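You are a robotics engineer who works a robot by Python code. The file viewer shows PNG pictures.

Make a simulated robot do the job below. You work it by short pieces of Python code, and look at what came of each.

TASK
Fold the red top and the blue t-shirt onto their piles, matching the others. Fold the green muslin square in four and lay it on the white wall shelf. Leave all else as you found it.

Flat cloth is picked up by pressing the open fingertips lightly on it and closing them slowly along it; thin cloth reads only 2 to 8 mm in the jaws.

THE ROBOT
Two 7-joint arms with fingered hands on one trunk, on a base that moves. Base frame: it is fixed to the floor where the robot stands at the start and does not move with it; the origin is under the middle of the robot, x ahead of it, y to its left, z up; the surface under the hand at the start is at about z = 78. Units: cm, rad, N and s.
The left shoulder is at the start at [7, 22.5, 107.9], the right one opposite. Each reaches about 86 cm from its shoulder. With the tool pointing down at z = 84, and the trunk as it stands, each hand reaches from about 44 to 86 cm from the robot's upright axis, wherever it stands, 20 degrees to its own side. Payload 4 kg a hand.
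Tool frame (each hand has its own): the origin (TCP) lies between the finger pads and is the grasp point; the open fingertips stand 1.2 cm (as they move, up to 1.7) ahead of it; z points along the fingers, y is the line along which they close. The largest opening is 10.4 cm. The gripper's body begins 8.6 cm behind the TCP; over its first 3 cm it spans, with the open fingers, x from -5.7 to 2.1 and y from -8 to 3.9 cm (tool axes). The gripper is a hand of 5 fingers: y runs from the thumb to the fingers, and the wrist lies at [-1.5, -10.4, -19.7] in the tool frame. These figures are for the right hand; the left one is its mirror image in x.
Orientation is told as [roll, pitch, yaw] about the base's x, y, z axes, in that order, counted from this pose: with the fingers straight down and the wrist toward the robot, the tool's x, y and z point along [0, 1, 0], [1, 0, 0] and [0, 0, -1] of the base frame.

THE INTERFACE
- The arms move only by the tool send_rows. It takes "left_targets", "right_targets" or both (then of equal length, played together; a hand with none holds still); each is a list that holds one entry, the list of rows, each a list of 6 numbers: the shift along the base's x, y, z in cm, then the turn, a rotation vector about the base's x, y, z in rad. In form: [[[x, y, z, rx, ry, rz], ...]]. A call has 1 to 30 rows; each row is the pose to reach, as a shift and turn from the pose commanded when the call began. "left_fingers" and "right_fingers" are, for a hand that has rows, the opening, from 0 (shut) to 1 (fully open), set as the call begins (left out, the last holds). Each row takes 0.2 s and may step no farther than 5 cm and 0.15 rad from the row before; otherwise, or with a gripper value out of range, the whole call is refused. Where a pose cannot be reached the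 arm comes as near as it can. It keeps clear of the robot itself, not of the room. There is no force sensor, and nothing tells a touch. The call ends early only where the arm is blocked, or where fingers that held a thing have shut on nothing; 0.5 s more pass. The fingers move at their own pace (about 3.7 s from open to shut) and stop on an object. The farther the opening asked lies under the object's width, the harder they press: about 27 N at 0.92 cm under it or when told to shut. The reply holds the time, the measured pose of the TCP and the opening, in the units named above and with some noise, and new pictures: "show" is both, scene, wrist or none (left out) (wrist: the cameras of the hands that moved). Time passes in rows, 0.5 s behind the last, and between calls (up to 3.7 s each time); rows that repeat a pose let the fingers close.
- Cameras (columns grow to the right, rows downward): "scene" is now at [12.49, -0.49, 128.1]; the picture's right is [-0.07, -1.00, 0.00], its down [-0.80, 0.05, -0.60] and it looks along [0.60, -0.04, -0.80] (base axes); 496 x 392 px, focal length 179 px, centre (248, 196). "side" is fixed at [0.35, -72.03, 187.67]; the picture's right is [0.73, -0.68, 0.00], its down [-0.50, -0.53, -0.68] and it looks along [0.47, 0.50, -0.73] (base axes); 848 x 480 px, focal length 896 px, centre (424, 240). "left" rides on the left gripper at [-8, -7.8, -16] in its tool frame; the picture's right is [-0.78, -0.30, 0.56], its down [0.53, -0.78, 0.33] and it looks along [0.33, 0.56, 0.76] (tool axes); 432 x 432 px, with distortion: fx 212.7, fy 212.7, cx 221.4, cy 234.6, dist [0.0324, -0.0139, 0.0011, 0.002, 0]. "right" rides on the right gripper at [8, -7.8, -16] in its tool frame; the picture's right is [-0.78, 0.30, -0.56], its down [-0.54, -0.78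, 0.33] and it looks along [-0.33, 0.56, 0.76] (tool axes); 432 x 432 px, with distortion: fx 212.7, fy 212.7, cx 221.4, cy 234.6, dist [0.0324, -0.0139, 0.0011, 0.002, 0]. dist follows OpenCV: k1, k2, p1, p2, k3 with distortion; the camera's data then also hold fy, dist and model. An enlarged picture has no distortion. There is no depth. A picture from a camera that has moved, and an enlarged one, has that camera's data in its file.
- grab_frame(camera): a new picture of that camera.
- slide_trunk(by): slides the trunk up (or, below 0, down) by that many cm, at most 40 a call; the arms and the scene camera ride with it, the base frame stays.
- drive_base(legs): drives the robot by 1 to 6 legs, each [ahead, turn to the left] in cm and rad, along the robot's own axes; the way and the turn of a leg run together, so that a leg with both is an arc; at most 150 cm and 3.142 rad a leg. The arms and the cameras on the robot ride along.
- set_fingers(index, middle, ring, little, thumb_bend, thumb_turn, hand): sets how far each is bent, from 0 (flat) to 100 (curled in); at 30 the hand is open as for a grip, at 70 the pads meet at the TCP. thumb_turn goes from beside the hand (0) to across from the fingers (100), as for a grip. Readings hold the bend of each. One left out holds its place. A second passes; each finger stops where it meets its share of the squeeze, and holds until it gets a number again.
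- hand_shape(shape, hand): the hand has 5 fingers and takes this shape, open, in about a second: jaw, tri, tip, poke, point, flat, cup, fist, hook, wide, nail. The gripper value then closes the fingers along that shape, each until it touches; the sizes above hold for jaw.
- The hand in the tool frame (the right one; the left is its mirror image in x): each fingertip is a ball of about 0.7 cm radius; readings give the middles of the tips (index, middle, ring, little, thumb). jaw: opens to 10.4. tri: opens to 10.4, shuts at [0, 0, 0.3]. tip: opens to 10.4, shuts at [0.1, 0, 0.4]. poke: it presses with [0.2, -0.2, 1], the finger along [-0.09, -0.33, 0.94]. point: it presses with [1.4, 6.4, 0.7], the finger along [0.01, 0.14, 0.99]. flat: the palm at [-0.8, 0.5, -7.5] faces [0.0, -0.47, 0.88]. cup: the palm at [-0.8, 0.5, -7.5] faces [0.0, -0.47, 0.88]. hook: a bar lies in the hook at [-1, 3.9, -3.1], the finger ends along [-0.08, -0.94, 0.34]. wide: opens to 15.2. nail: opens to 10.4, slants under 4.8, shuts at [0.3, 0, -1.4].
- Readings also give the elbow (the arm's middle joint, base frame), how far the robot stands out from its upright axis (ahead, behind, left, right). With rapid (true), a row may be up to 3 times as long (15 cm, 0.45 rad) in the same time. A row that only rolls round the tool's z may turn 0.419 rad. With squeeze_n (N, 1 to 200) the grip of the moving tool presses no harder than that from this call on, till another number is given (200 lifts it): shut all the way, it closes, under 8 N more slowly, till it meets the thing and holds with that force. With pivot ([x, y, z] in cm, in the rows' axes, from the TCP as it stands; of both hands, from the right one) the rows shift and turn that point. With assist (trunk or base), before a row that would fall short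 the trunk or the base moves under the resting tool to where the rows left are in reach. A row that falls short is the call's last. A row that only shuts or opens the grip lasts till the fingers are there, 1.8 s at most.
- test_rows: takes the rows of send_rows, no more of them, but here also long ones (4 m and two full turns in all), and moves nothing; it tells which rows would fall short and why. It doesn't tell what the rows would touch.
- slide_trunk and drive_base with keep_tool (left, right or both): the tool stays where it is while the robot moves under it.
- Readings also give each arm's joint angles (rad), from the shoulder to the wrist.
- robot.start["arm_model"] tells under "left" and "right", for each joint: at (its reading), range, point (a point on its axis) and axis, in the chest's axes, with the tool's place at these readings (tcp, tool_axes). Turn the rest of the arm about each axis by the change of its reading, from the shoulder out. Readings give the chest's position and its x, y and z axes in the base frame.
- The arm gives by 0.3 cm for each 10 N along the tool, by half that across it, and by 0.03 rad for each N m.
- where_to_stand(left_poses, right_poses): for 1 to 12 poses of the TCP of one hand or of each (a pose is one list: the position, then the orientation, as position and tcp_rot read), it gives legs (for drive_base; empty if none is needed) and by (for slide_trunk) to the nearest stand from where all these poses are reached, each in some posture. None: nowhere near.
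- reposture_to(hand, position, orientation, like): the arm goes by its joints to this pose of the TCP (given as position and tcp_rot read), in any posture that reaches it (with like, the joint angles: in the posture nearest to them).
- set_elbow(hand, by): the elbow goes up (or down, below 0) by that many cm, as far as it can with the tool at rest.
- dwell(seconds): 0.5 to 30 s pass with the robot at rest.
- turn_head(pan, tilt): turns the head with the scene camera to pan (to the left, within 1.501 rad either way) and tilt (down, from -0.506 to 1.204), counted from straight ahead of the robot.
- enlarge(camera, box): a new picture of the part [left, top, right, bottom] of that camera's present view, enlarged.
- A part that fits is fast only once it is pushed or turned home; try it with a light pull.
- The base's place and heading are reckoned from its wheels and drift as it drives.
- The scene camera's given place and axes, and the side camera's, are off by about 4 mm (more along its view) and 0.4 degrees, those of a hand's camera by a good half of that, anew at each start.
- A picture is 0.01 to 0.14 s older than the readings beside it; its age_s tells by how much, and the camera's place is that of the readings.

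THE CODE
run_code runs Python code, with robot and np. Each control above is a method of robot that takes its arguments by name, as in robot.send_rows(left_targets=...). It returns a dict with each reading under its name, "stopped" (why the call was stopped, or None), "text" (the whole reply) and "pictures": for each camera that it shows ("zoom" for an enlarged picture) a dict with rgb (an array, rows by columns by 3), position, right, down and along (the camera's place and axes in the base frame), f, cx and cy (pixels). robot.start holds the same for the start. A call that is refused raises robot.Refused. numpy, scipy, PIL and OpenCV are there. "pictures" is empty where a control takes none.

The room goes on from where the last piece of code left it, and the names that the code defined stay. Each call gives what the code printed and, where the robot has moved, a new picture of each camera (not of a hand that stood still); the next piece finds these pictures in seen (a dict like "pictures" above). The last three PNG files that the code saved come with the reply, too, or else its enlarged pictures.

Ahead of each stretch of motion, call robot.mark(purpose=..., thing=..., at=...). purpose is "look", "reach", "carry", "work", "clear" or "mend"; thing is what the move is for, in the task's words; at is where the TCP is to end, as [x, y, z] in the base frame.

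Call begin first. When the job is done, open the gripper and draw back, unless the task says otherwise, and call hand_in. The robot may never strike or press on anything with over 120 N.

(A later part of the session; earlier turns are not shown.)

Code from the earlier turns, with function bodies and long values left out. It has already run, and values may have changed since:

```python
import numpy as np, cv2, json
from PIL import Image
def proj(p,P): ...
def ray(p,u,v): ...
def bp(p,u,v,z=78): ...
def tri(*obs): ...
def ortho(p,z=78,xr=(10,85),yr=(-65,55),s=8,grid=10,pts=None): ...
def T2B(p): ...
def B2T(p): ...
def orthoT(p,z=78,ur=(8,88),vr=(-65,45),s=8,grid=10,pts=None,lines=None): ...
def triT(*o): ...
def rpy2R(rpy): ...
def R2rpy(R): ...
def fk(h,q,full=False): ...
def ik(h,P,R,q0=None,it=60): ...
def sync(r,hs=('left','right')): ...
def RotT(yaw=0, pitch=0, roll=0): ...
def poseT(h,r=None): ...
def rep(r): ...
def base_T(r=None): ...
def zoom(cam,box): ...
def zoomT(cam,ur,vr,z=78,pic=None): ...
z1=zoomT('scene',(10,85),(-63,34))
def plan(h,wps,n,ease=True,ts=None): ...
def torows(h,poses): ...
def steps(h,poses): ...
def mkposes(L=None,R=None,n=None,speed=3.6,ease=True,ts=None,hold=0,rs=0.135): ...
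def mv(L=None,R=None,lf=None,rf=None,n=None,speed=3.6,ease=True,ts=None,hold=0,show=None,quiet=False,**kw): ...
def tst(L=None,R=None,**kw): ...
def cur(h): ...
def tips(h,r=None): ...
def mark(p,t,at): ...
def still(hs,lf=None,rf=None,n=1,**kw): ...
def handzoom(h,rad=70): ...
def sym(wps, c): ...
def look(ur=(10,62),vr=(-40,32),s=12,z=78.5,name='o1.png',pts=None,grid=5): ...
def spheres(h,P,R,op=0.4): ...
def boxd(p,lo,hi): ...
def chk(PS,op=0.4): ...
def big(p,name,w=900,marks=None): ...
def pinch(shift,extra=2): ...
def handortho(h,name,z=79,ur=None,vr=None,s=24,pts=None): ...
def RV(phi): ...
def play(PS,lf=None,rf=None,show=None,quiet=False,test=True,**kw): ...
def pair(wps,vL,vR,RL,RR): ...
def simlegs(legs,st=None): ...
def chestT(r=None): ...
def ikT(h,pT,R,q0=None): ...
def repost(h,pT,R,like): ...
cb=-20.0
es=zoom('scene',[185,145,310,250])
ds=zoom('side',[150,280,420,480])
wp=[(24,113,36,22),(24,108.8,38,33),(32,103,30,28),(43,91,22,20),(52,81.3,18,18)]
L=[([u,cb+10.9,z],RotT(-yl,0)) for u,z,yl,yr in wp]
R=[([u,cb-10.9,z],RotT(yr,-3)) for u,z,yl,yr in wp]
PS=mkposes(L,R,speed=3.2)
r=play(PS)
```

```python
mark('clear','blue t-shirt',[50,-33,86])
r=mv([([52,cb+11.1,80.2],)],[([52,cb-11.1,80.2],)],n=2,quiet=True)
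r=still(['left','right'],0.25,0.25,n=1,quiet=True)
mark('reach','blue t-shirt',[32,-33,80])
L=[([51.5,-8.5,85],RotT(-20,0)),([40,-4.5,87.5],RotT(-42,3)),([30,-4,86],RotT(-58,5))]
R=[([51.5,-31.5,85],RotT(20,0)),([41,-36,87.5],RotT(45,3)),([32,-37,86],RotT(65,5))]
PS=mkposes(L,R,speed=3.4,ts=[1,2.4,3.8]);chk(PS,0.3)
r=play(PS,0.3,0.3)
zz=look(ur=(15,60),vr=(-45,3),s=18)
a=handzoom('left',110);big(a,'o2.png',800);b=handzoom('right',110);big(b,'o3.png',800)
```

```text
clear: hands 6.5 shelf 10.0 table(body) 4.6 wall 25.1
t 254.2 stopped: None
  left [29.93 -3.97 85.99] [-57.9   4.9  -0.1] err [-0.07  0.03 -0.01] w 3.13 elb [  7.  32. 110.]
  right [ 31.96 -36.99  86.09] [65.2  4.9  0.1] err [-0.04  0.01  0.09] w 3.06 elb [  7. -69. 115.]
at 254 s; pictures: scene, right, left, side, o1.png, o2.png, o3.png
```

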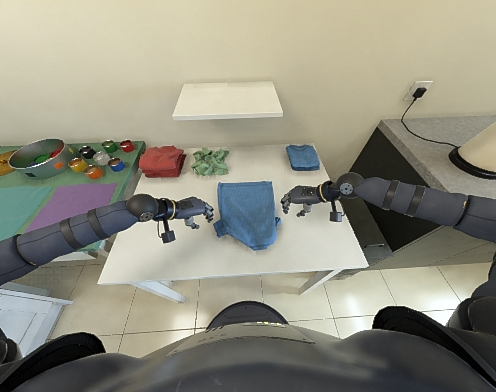

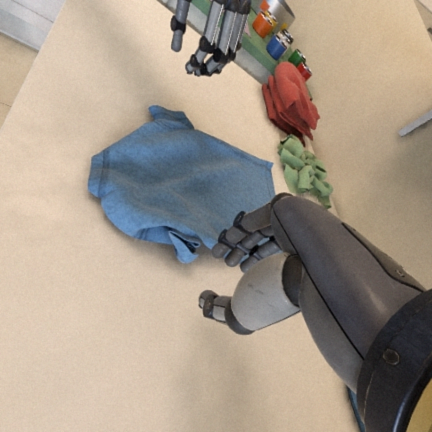

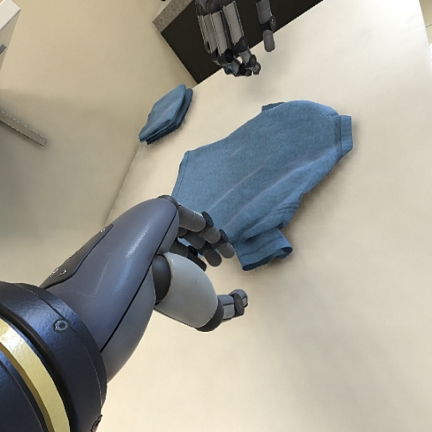

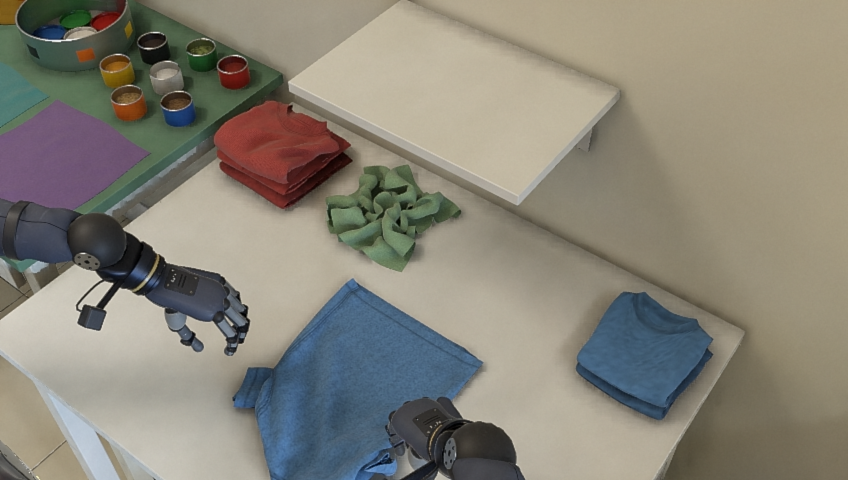

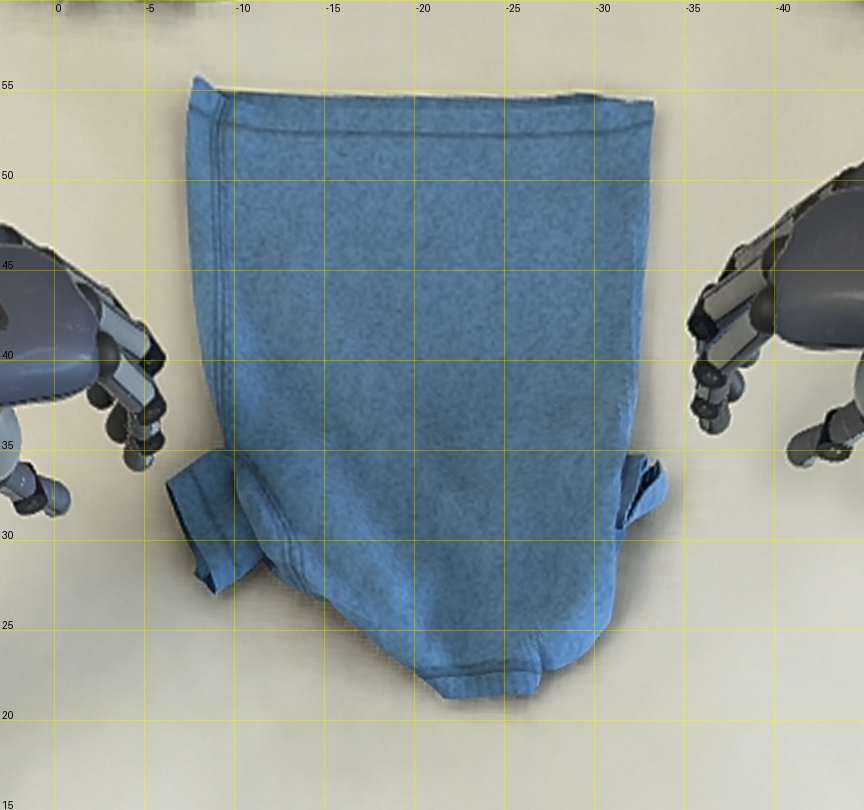

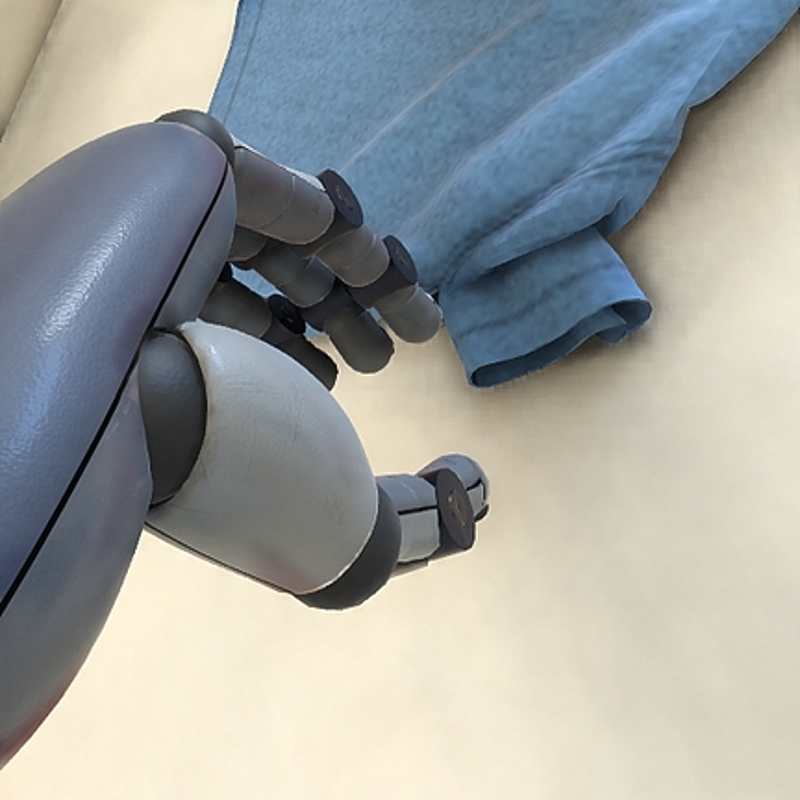

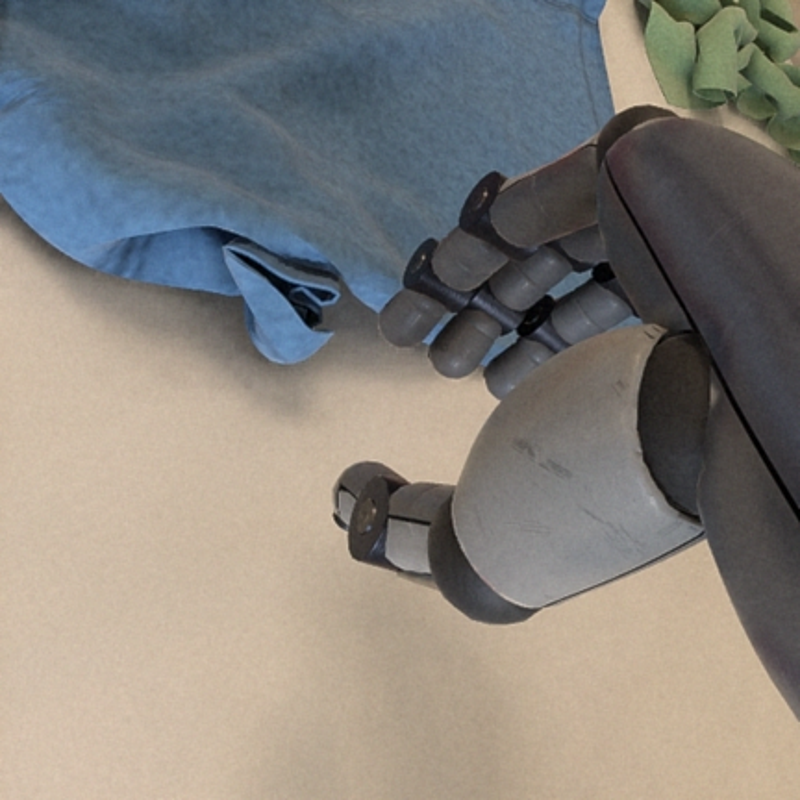

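```python
es=zoom('scene',[255,205,295,245]);big(es,'o1.png',744)
print(B2T(bp(es,*proj(es,T2B([30.6,-31.6,78.5])),81)))
k=432/800
print('R top corner',triT((b,226*k,246*k),(es,*proj(es,T2B([30.6,-31.6,78.5])))))
print('R outer',triT((b,300*k,362*k),(es,*proj(es,T2B([33,-34,78.5])))))
print('R far',triT((b,340*k,292*k),(es,*proj(es,T2B([34.7,-32.7,78.5])))))
print('L near corner',triT((a,651*k,308*k),(zz,*proj(zz,T2B([27.1,-8.8,78.5])))))
print('L far corner',triT((a,470*k,385*k),(zz,*proj(zz,T2B([33.1,-6.2,78.5])))))
```

```text
[ 29.33439549 -31.07236897  81.        ]
R top corner (array([ 29.29, -31.01,  81.3 ]), [0.09, 0.09])
R outer (array([ 32.61, -33.77,  79.49]), [0.13, 0.13])
R far (array([ 33.06, -32.02,  81.57]), [0.1, 0.1])
L near corner (array([26.57, -8.93, 79.48]), [0.08, 0.08])
L far corner (array([32.63, -6.35, 79.18]), [0.09, 0.09])
at 254 s; pictures: o1.png
```

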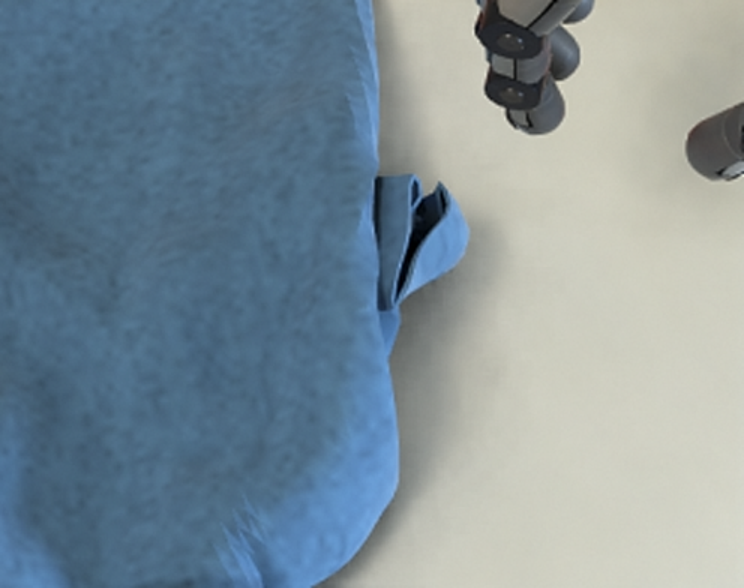

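```python
L=[([28.7,-7.6,82.8],RotT(-15,2)),([28.5,-8.4,79.05],RotT(-5,0))]
R=[([31.7,-34,83],RotT(18,2)),([31.7,-33.2,79.05],RotT(8,0))]
PS=mkposes(L,R,speed=2.6,ts=[2.2,3]);chk(PS,0.3)
r=play(PS,0.3,0.32,quiet=True)
r=pinch({'left':[0,0,0],'right':[0,0,0]})
mark('work','blue t-shirt',[28,-38,81])
L=[([27.5,-6,82],RotT(0,0)),([26,-3.2,82],RotT(5,0))];R=[([30.5,-35.5,82],RotT(4,0)),([28.5,-38,82],RotT(0,0))]
r=mv(L,R,speed=1.6)
zz=look(ur=(15,60),vr=(-45,3),s=18)
```

```text
clear: hands 5.8 shelf 23.8 table(body) 2.9 wall 44.9
t 260.1 stopped: None
  left [28.58 -8.44 79.33] [-4.7  0.2 -0.2] err [ 0.08 -0.04  0.28] w 0.0 elb [ 6. 23. 99.]
  right [ 31.63 -33.24  79.23] [ 8.3 -0.2  0.3] err [-0.07 -0.04  0.18] w 0.0 elb [  8. -63. 105.]
t 261.9 stopped: None
  left [26.03 -3.2  82.03] [ 5.1 -0.1 -0.2] err [0.03 0.   0.03] w 0.0 elb [  4.  26. 100.]
  right [ 28.47 -38.02  82.12] [ 0.2 -0.1  0.3] err [-0.03 -0.02  0.12] w 0.0 elb [  5. -67. 108.]
at 262 s; pictures: scene, right, left, side, o1.png
```

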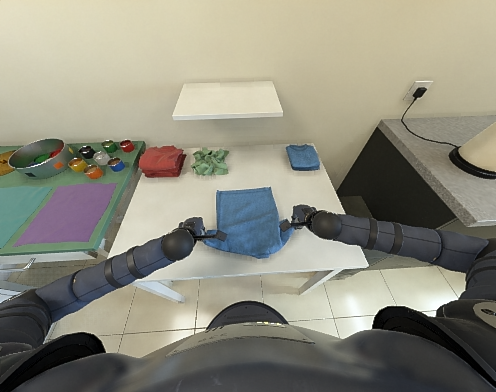

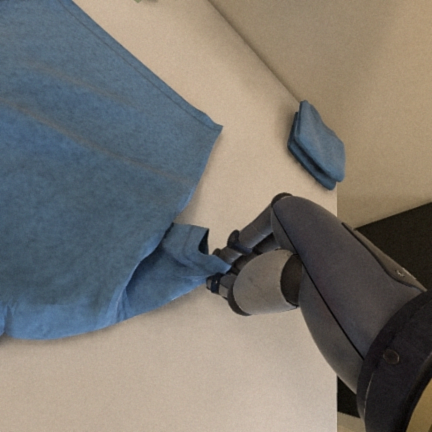

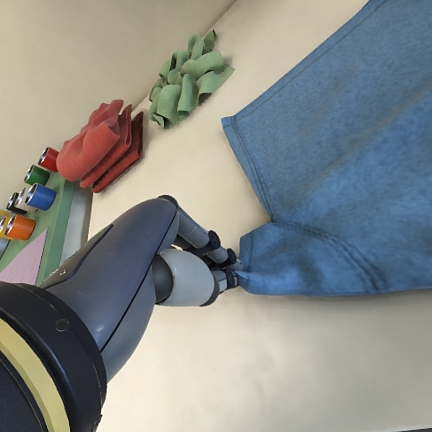

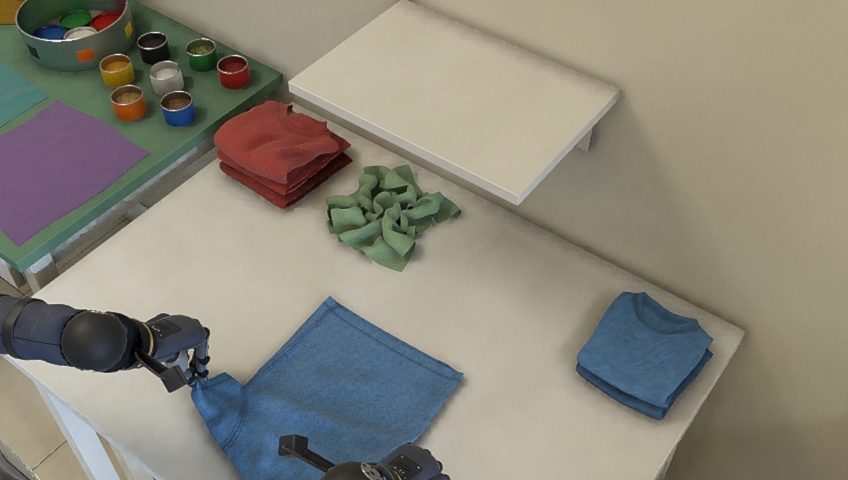

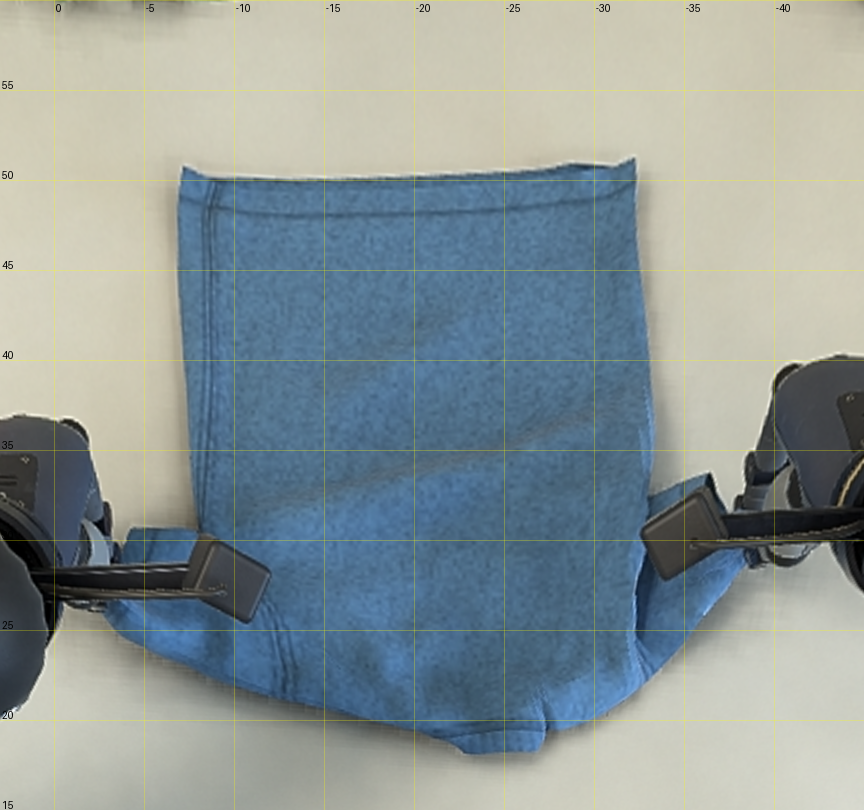

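```python
r=mv([([26,-3.2,81.3],)],[([27,-41.8,81.6],)],speed=1.4)
zz=look(ur=(12,57),vr=(-48,3),s=18)
b=handzoom('right',170);big(b,'o2.png',800)
```

```text
t 265.8 stopped: None
  left [25.98 -3.21 81.28] [ 5.  -0.1 -0.1] err [-0.02 -0.01 -0.02] w 0.0 elb [  3.  26. 100.]
  right [ 26.95 -41.82  81.67] [ 0.2 -0.1  0.3] err [-0.05 -0.02  0.07] w 0.0 elb [  2. -69. 110.]
Traceback (most recent call last):
  File "code86", line 4, in <module>
    b=handzoom('right',170);big(b,'o2.png',800)
  File "code12", line 9, in handzoom
    return zoom(h,[c[0]-rad,c[1]-rad,c[0]+rad,c[1]+rad])
  File "code8", line 2, in zoom
    def zoom(cam,box): return robot.enlarge(camera=cam,box=[int(b) for b in box])['pictures']['zoom']
                              ~~~~~~~~~~~~~^^^^^^^^^^^^^^^^^^^^^^^^^^^^^^^^^^^^^^
Refused: 444 is not a number from 0 to 432
at 266 s; pictures: scene, right, left, side, o1.png
```

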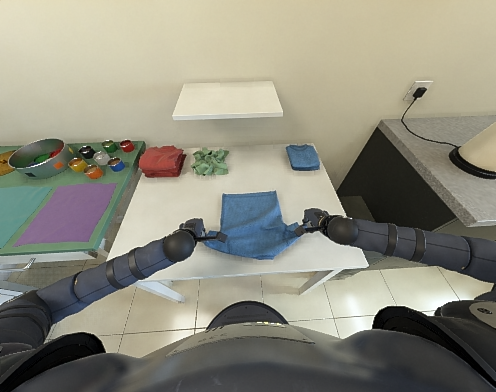

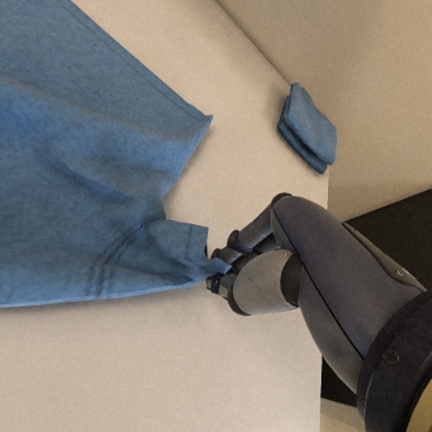

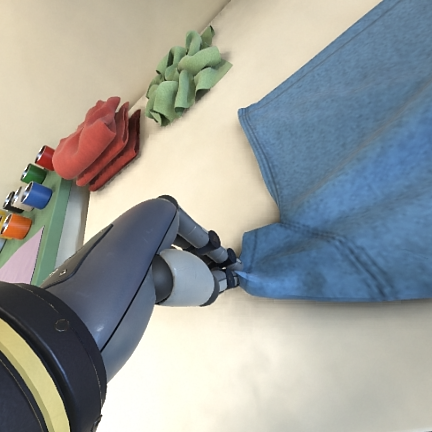

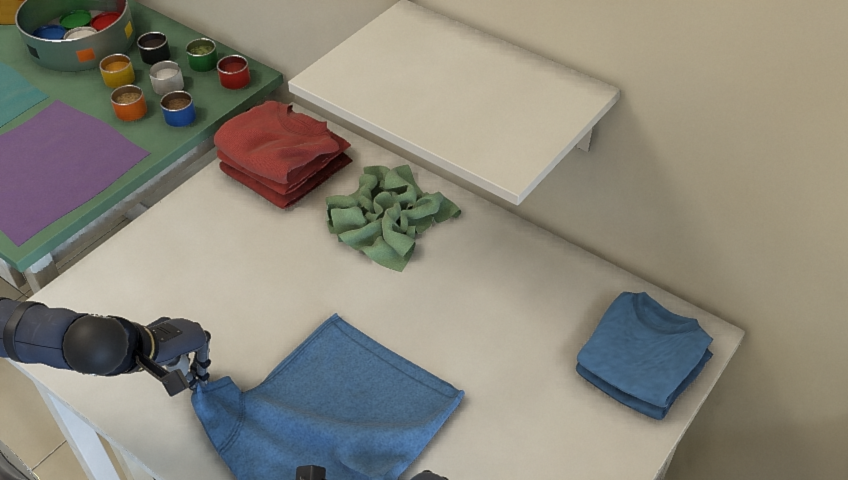

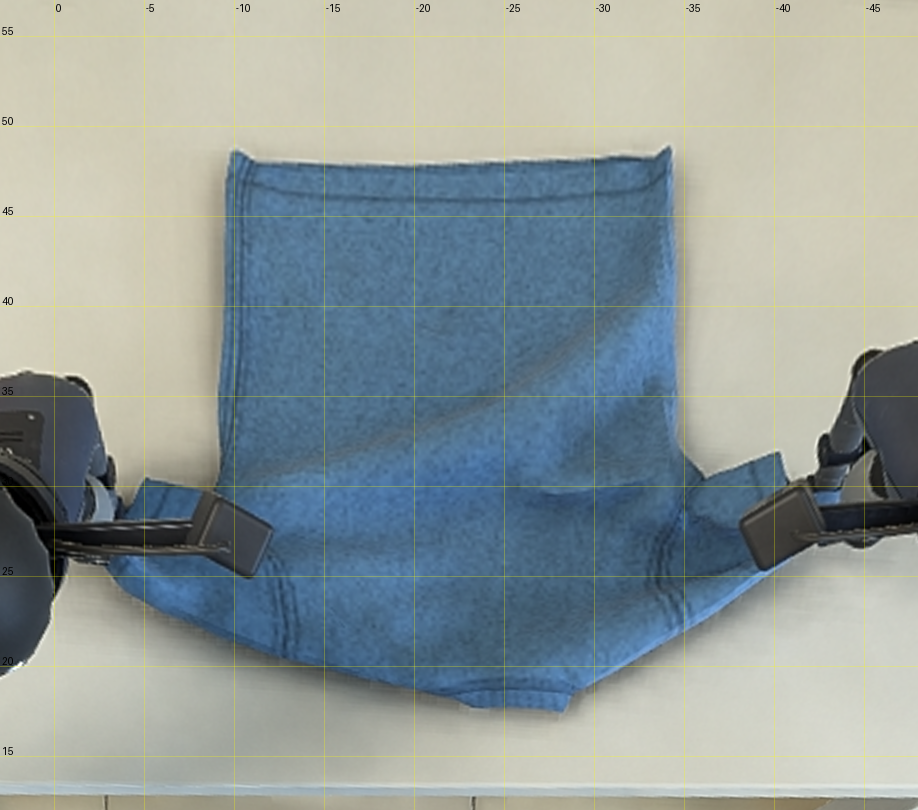

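```python
r=mv([([27,-3.4,79.9],)],[([27.7,-41.6,79.9],)],n=3,quiet=True)
mark('clear','blue t-shirt',[34,-42,88])
r=still(['left','right'],0.28,0.28,n=1,quiet=True)
L=[([27,-3,84],RotT(0,0)),([27,1,88],RotT(-45,3))];R=[([27.7,-42,84],RotT(4,0)),([36,-43,88],RotT(50,3))]
r=mv(L,R,speed=3,ts=[1,3])
zz=look(ur=(12,57),vr=(-48,3),s=18)
lz=zoom('left',[200,60,432,330]);big(lz,'o2.png',864)
rz=zoom('right',[0,60,260,340]);big(rz,'o3.png',864)
```

```text
t 271.5 stopped: None
  left [26.99  1.04 87.99] [-45.    2.6  -0.1] err [-0.01  0.04 -0.01] w 2.97 elb [  2.  35. 112.]
  right [ 35.9  -43.    88.11] [50.1  3.   0. ] err [-0.1   0.    0.11] w 2.88 elb [  5. -70. 116.]
at 272 s; pictures: scene, right, left, side, o1.png, o2.png, o3.png
```

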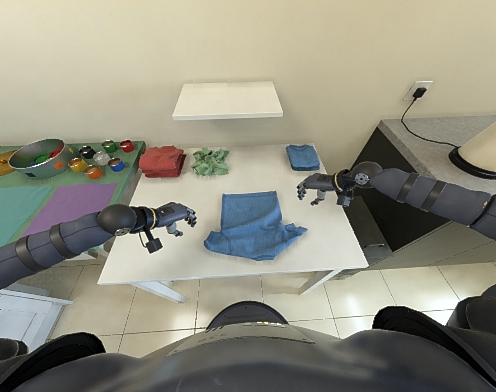

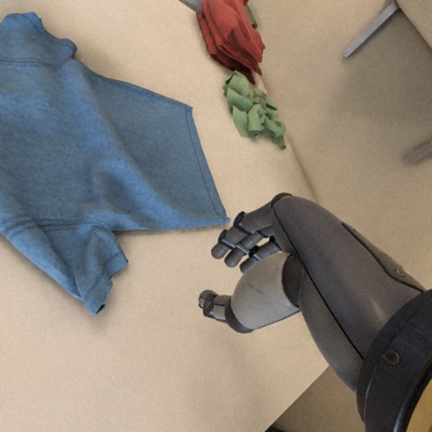

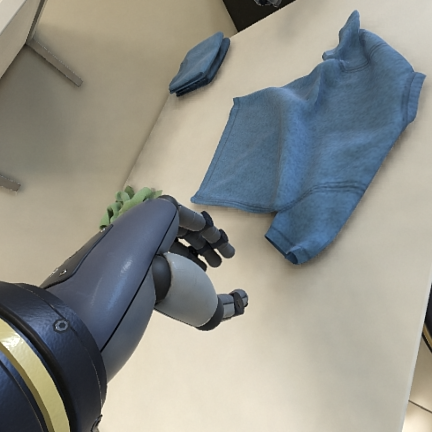

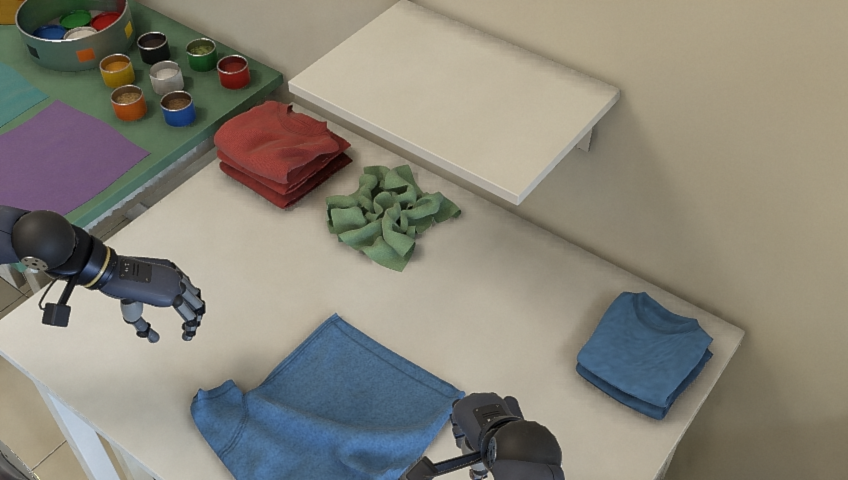

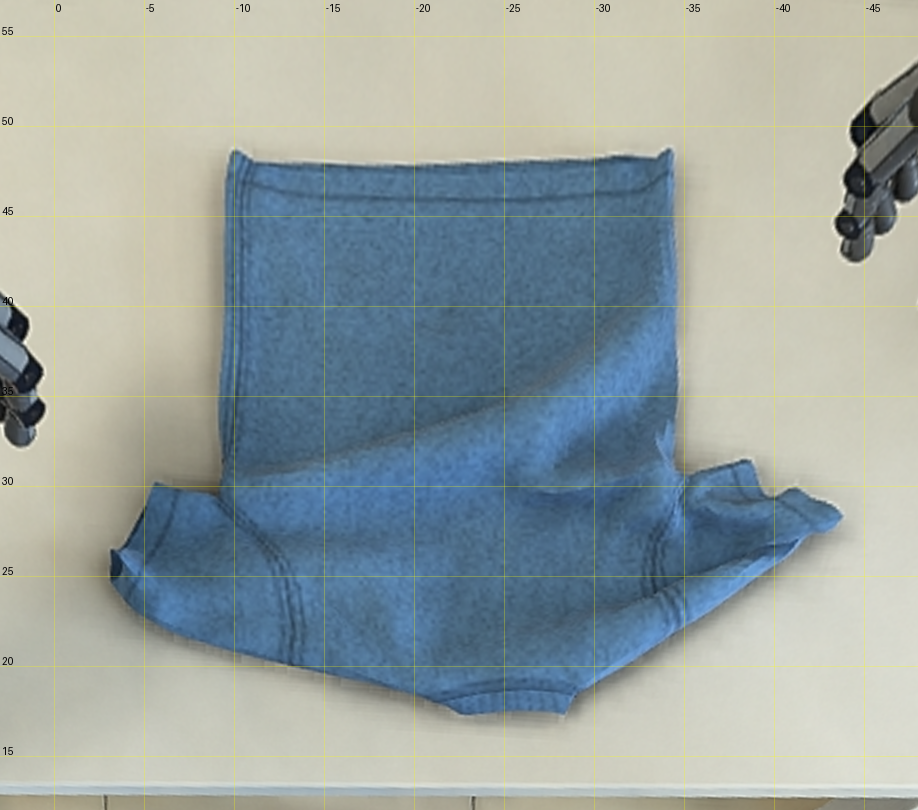

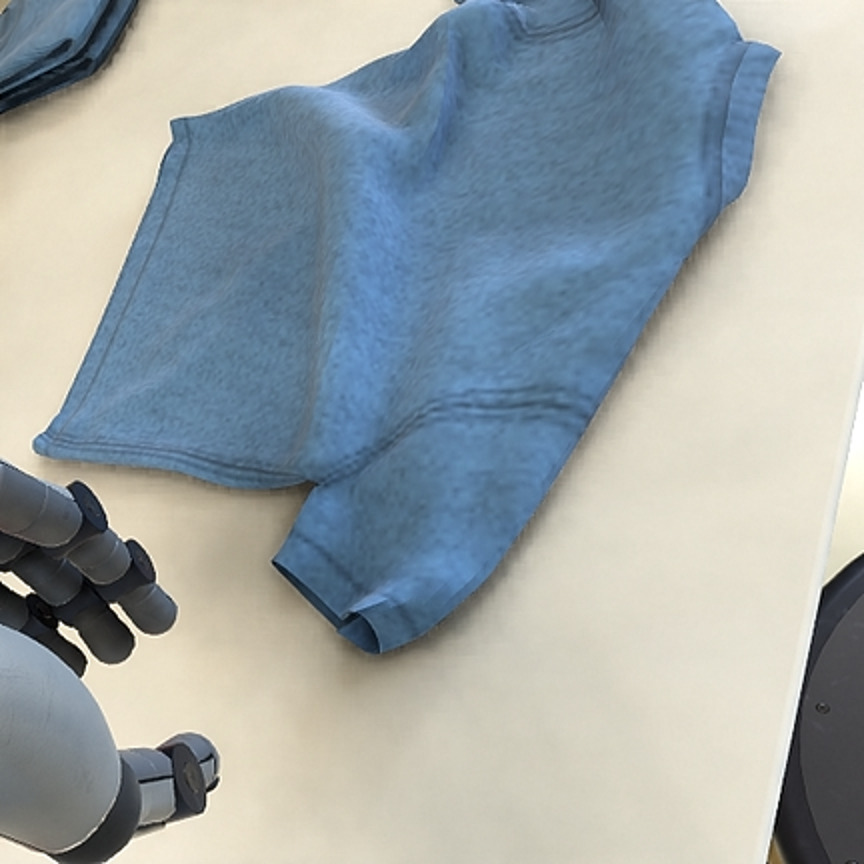

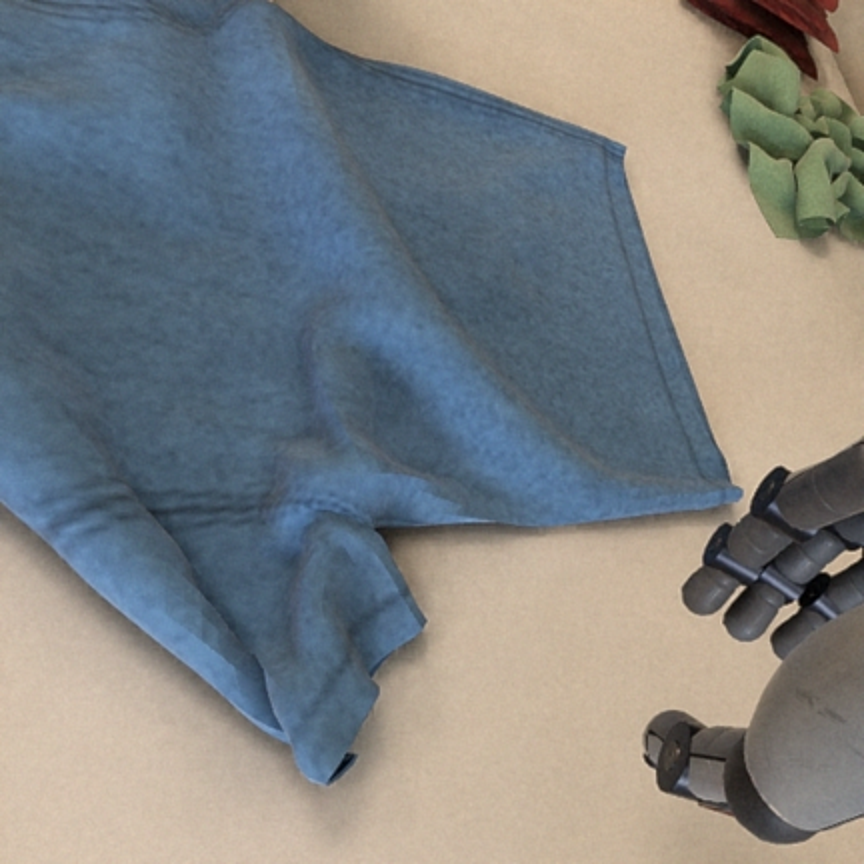

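```python
mark('reach','blue t-shirt',[28.3,-23.2,79.3])
L=[([28,-14,87],RotT(-72,0)),([28.3,-22.6,83],RotT(-88,0)),([28.3,-23.2,79.0],RotT(-90,0))]
R=[([42,-38,88],RotT(58,2)),([46,-30,86.5],RotT(66,0)),([46,-26,85],RotT(70,0))]
ts=[1.5,2.6,3.4]
PS=mkposes(L,R,speed=3,ts=ts);chk(PS,1)
tst(L+[([15,-23.2,79.0],)],R+[([33.5,-22,81],)],ts=ts+[6])
r=play(PS,1,1)
print(tips('left'))
mark('work','blue t-shirt',[15,-23.2,79.3])
PS=mkposes([([15.1,-23.2,79.0],)],[([35,-22.5,83],)],speed=1.7);chk(PS,1)
r=play(PS)
zz=look(ur=(2,47),vr=(-48,3),s=18)
```

```text
clear: hands 8.1 shelf 8.9 table(body) 2.9 wall 30.0
19 rows: every row is in reach
t 274.8 stopped: None
  left [ 28.36 -23.21  79.31] [-89.6   0.3  -0.2] err [ 0.06 -0.01  0.31] w 9.8 elb [ 17.  15. 103.]
  right [ 45.86 -25.95  85.09] [70.3 -0.2  0. ] err [-0.14  0.05  0.09] w 9.82 elb [ 20. -55. 111.]
[[ 27.81 -29.03  78.98]
 [ 29.54 -28.99  79.02]
 [ 31.2  -29.2   79.32]
 [ 32.58 -28.59  81.02]
 [ 28.36 -17.41  79.09]]
clear: hands 6.3 shelf 9.4 table(body) 2.9 wall 30.8
t 278.0 stopped: None
  left [ 15.25 -23.37  79.37] [-89.8   0.8   0.3] err [ 0.15 -0.17  0.37] w 10.37 elb [ 12.  18. 100.]
  right [ 34.96 -22.52  83.08] [70.3 -0.2  0. ] err [-0.04 -0.02  0.08] w 9.82 elb [ 17. -58. 110.]
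at 278 s; pictures: scene, right, left, side, o1.png
```

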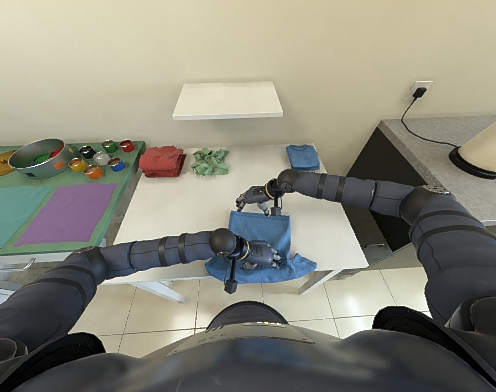

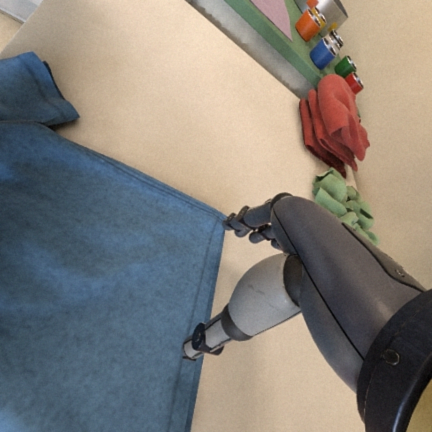

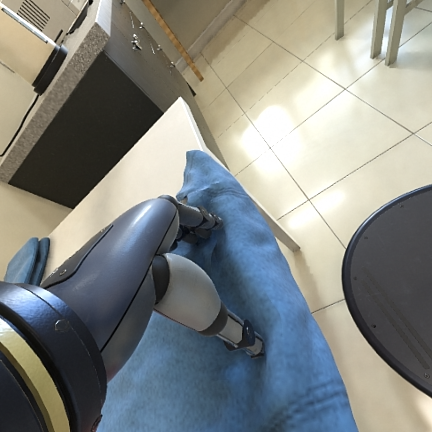

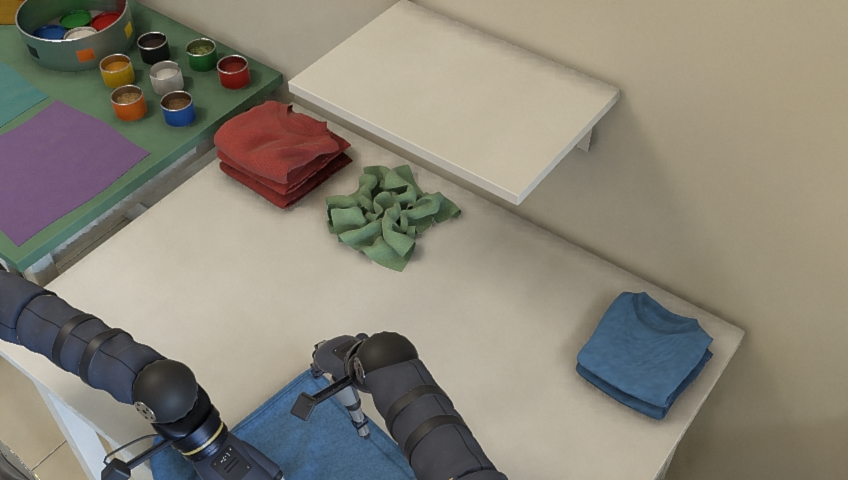

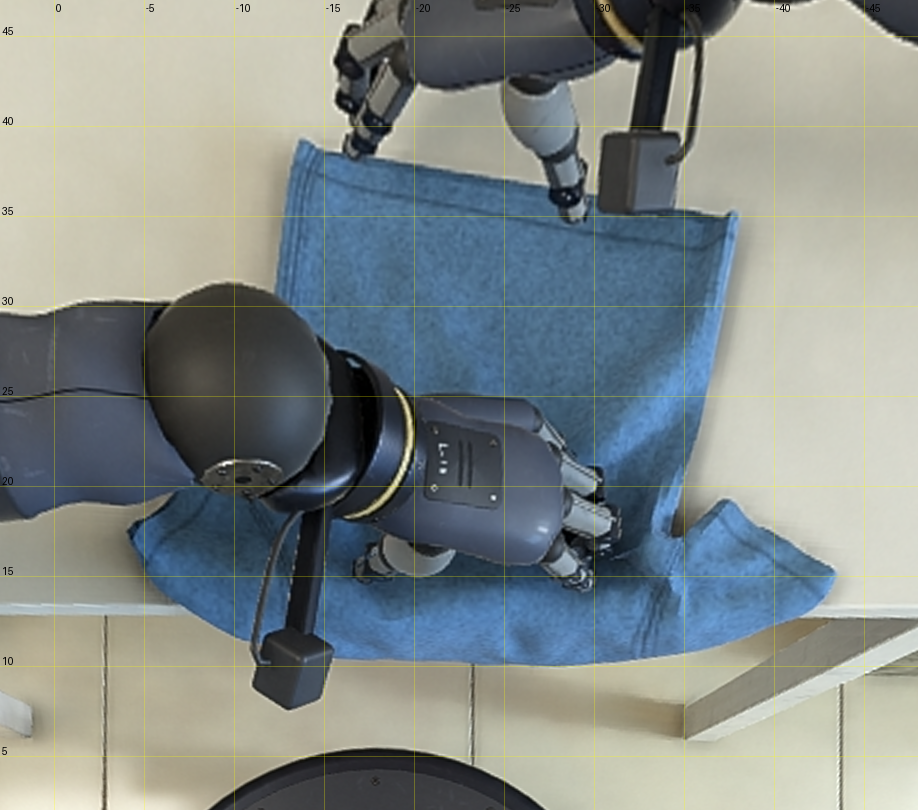

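```python
PS=mkposes(None,[([33.5,-25,81.3],RotT(81,0)),([33.3,-25.2,78.95],)],speed=2);chk(PS,1)
r=play(PS)
L=[([15.1,-23.2,84],),([17,-14,88],RotT(-85,0)),([22,-6,89],RotT(-80,0))]
R=[([33.6,-25.2,78.95],),([41,-24,78.95],RotT(86,0)),([47.6,-23,78.95],RotT(89,0))]
PS=mkposes(L,R,speed=2.6,ts=[1,3.5,6]);chk(PS,1)
r=play(PS,0.4,None)
zz=look(ur=(10,57),vr=(-48,3),s=18)
```

```text
clear: hands 6.0 shelf 19.9 table(body) 2.9 wall 42.1
t 279.4 stopped: None
  left [ 15.22 -23.36  79.28] [-89.7   0.6   0.1] err [ 0.12 -0.16  0.28] w 10.33 elb [ 12.  18. 100.]
  right [ 33.27 -25.19  79.28] [81.1  0.3  0.1] err [-0.03  0.01  0.33] w 9.82 elb [ 16. -59. 109.]
clear: hands 4.1 shelf 7.7 table(body) 2.9 wall 29.0
t 282.7 stopped: None
  left [21.99 -6.01 89.03] [-80.2   0.1   0. ] err [-0.01 -0.01  0.03] w 4.14 elb [  7.  32. 111.]
  right [ 47.48 -22.9   79.26] [89.4  0.4  0.1] err [-0.12  0.1   0.31] w 9.48 elb [ 22. -45. 108.]
at 283 s; pictures: scene, right, left, side, o1.png
```

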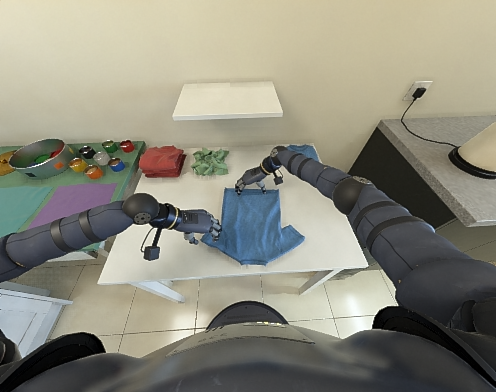

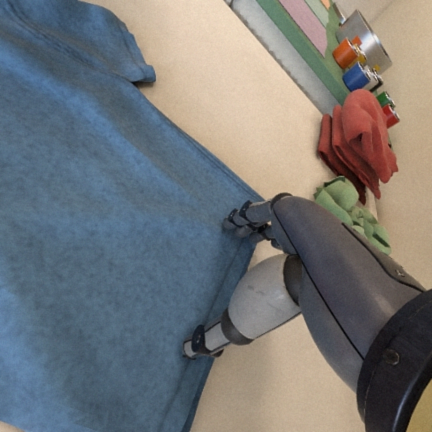

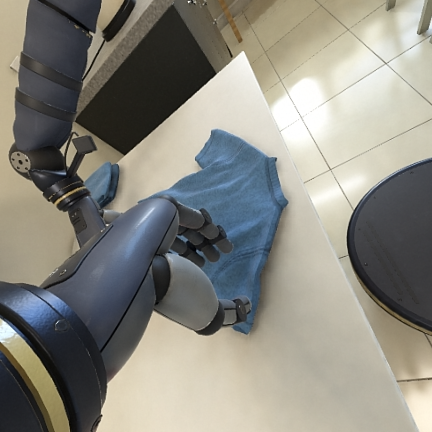

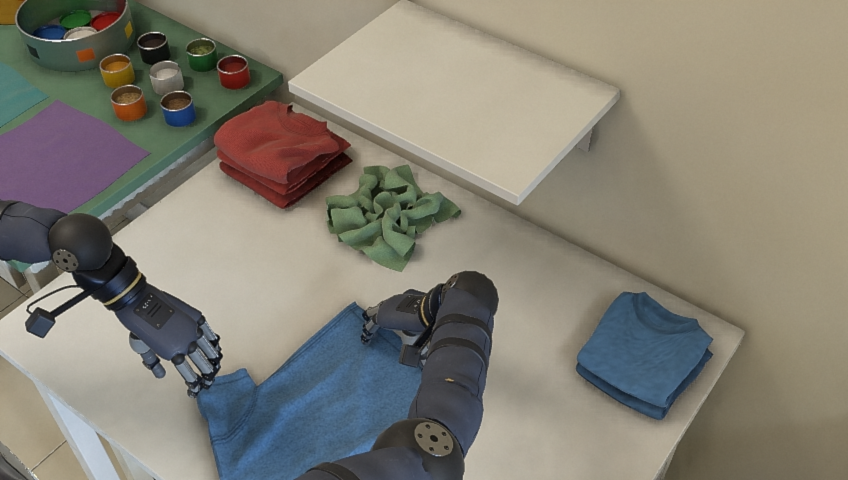

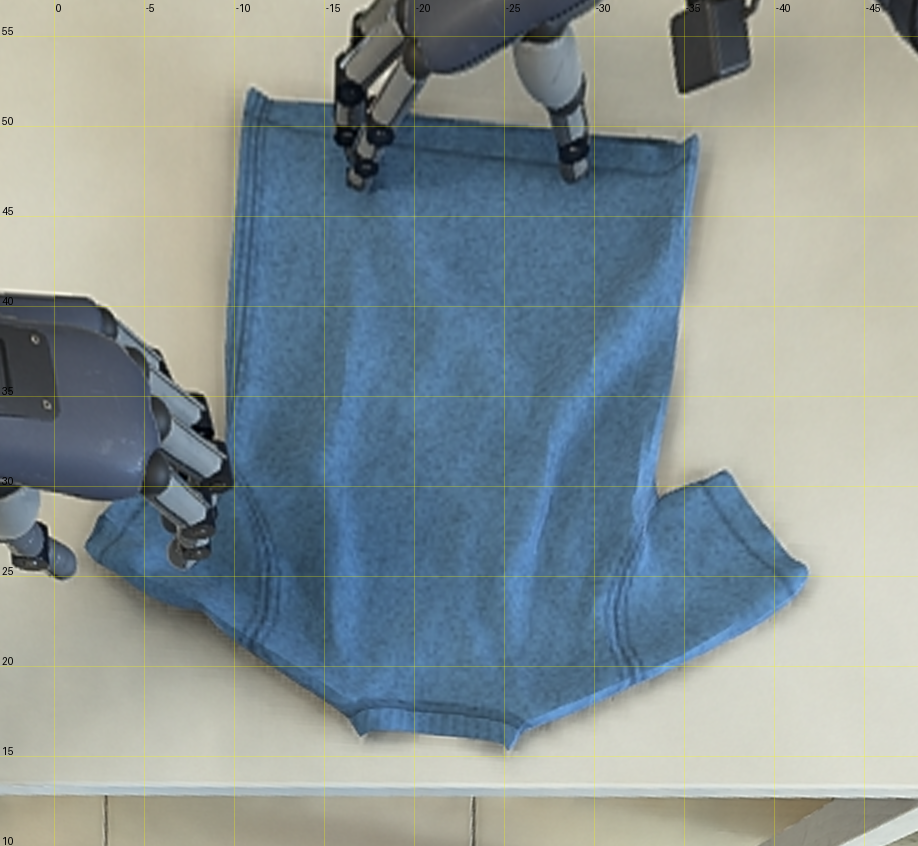

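```python
zb=zoom('side',[555,275,735,430])
A=orthoT(zb,z=82.5,ur=(54,82),vr=(-64,-36),s=16,grid=5);B=orthoT(z1,z=82.5,ur=(54,82),vr=(-64,-36),s=16,grid=5)
I=Image.new('RGB',(A.width*2,A.height));[I.paste(x,(i*A.width,0)) for i,x in enumerate((A,B))];I.save('o3.png')
ang=-3.7;O=np.array([16,-21.2]);a_=np.array([np.cos(np.radians(ang)),np.sin(np.radians(ang))]);l_=np.array([-a_[1],a_[0]])
def PL(s,w,z): return [*(O+s*a_+w*l_),z]
mark('reach','blue t-shirt',PL(31.6,-10.7,79.3))
L=[(PL(8,2,89),RotT(-85)),(PL(10,-12,87),RotT(-90)),(PL(10.6,-17.1,82),RotT(-90+ang))]
R=[(PL(31.6,0,84),RotT(89)),(PL(31.6,-7,85),RotT(87)),(PL(31.5,-10.7,82),RotT(88+ang))]
ts=[1,2.2,3.2]
PS=mkposes(L,R,ts=ts,speed=3.2);chk(PS,.6)
tst(L+[(PL(10.6,-17.1,79),),(PL(10.6,0,81),RotT(-90+ang,30))],R+[(PL(31.5,-10.7,79),),(PL(31.5,-5,80.7),RotT(88+ang,-28))],ts=ts+[4,7])
r=play(PS,0.32,0.3,hold=0) if False else play(PS,0.32,0.3)
handortho('left','o1.png');handortho('right','o2.png')
```

```text
clear: hands 5.4 shelf 4.4 table(body) 3.4 wall 29.0
29 rows: every row is in reach
t 288.6 stopped: None
  left [ 25.52 -38.95  82.04] [-93.4  -0.   -0.3] err [ 0.05 -0.    0.04] w 3.38 elb [ 20.   1. 105.]
  right [ 46.69 -33.86  82.09] [84.8 -0.   0.4] err [-0.05  0.05  0.09] w 2.85 elb [ 19. -55. 110.]
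at 289 s; pictures: scene, right, left, side, o3.png, o1.png, o2.png
```

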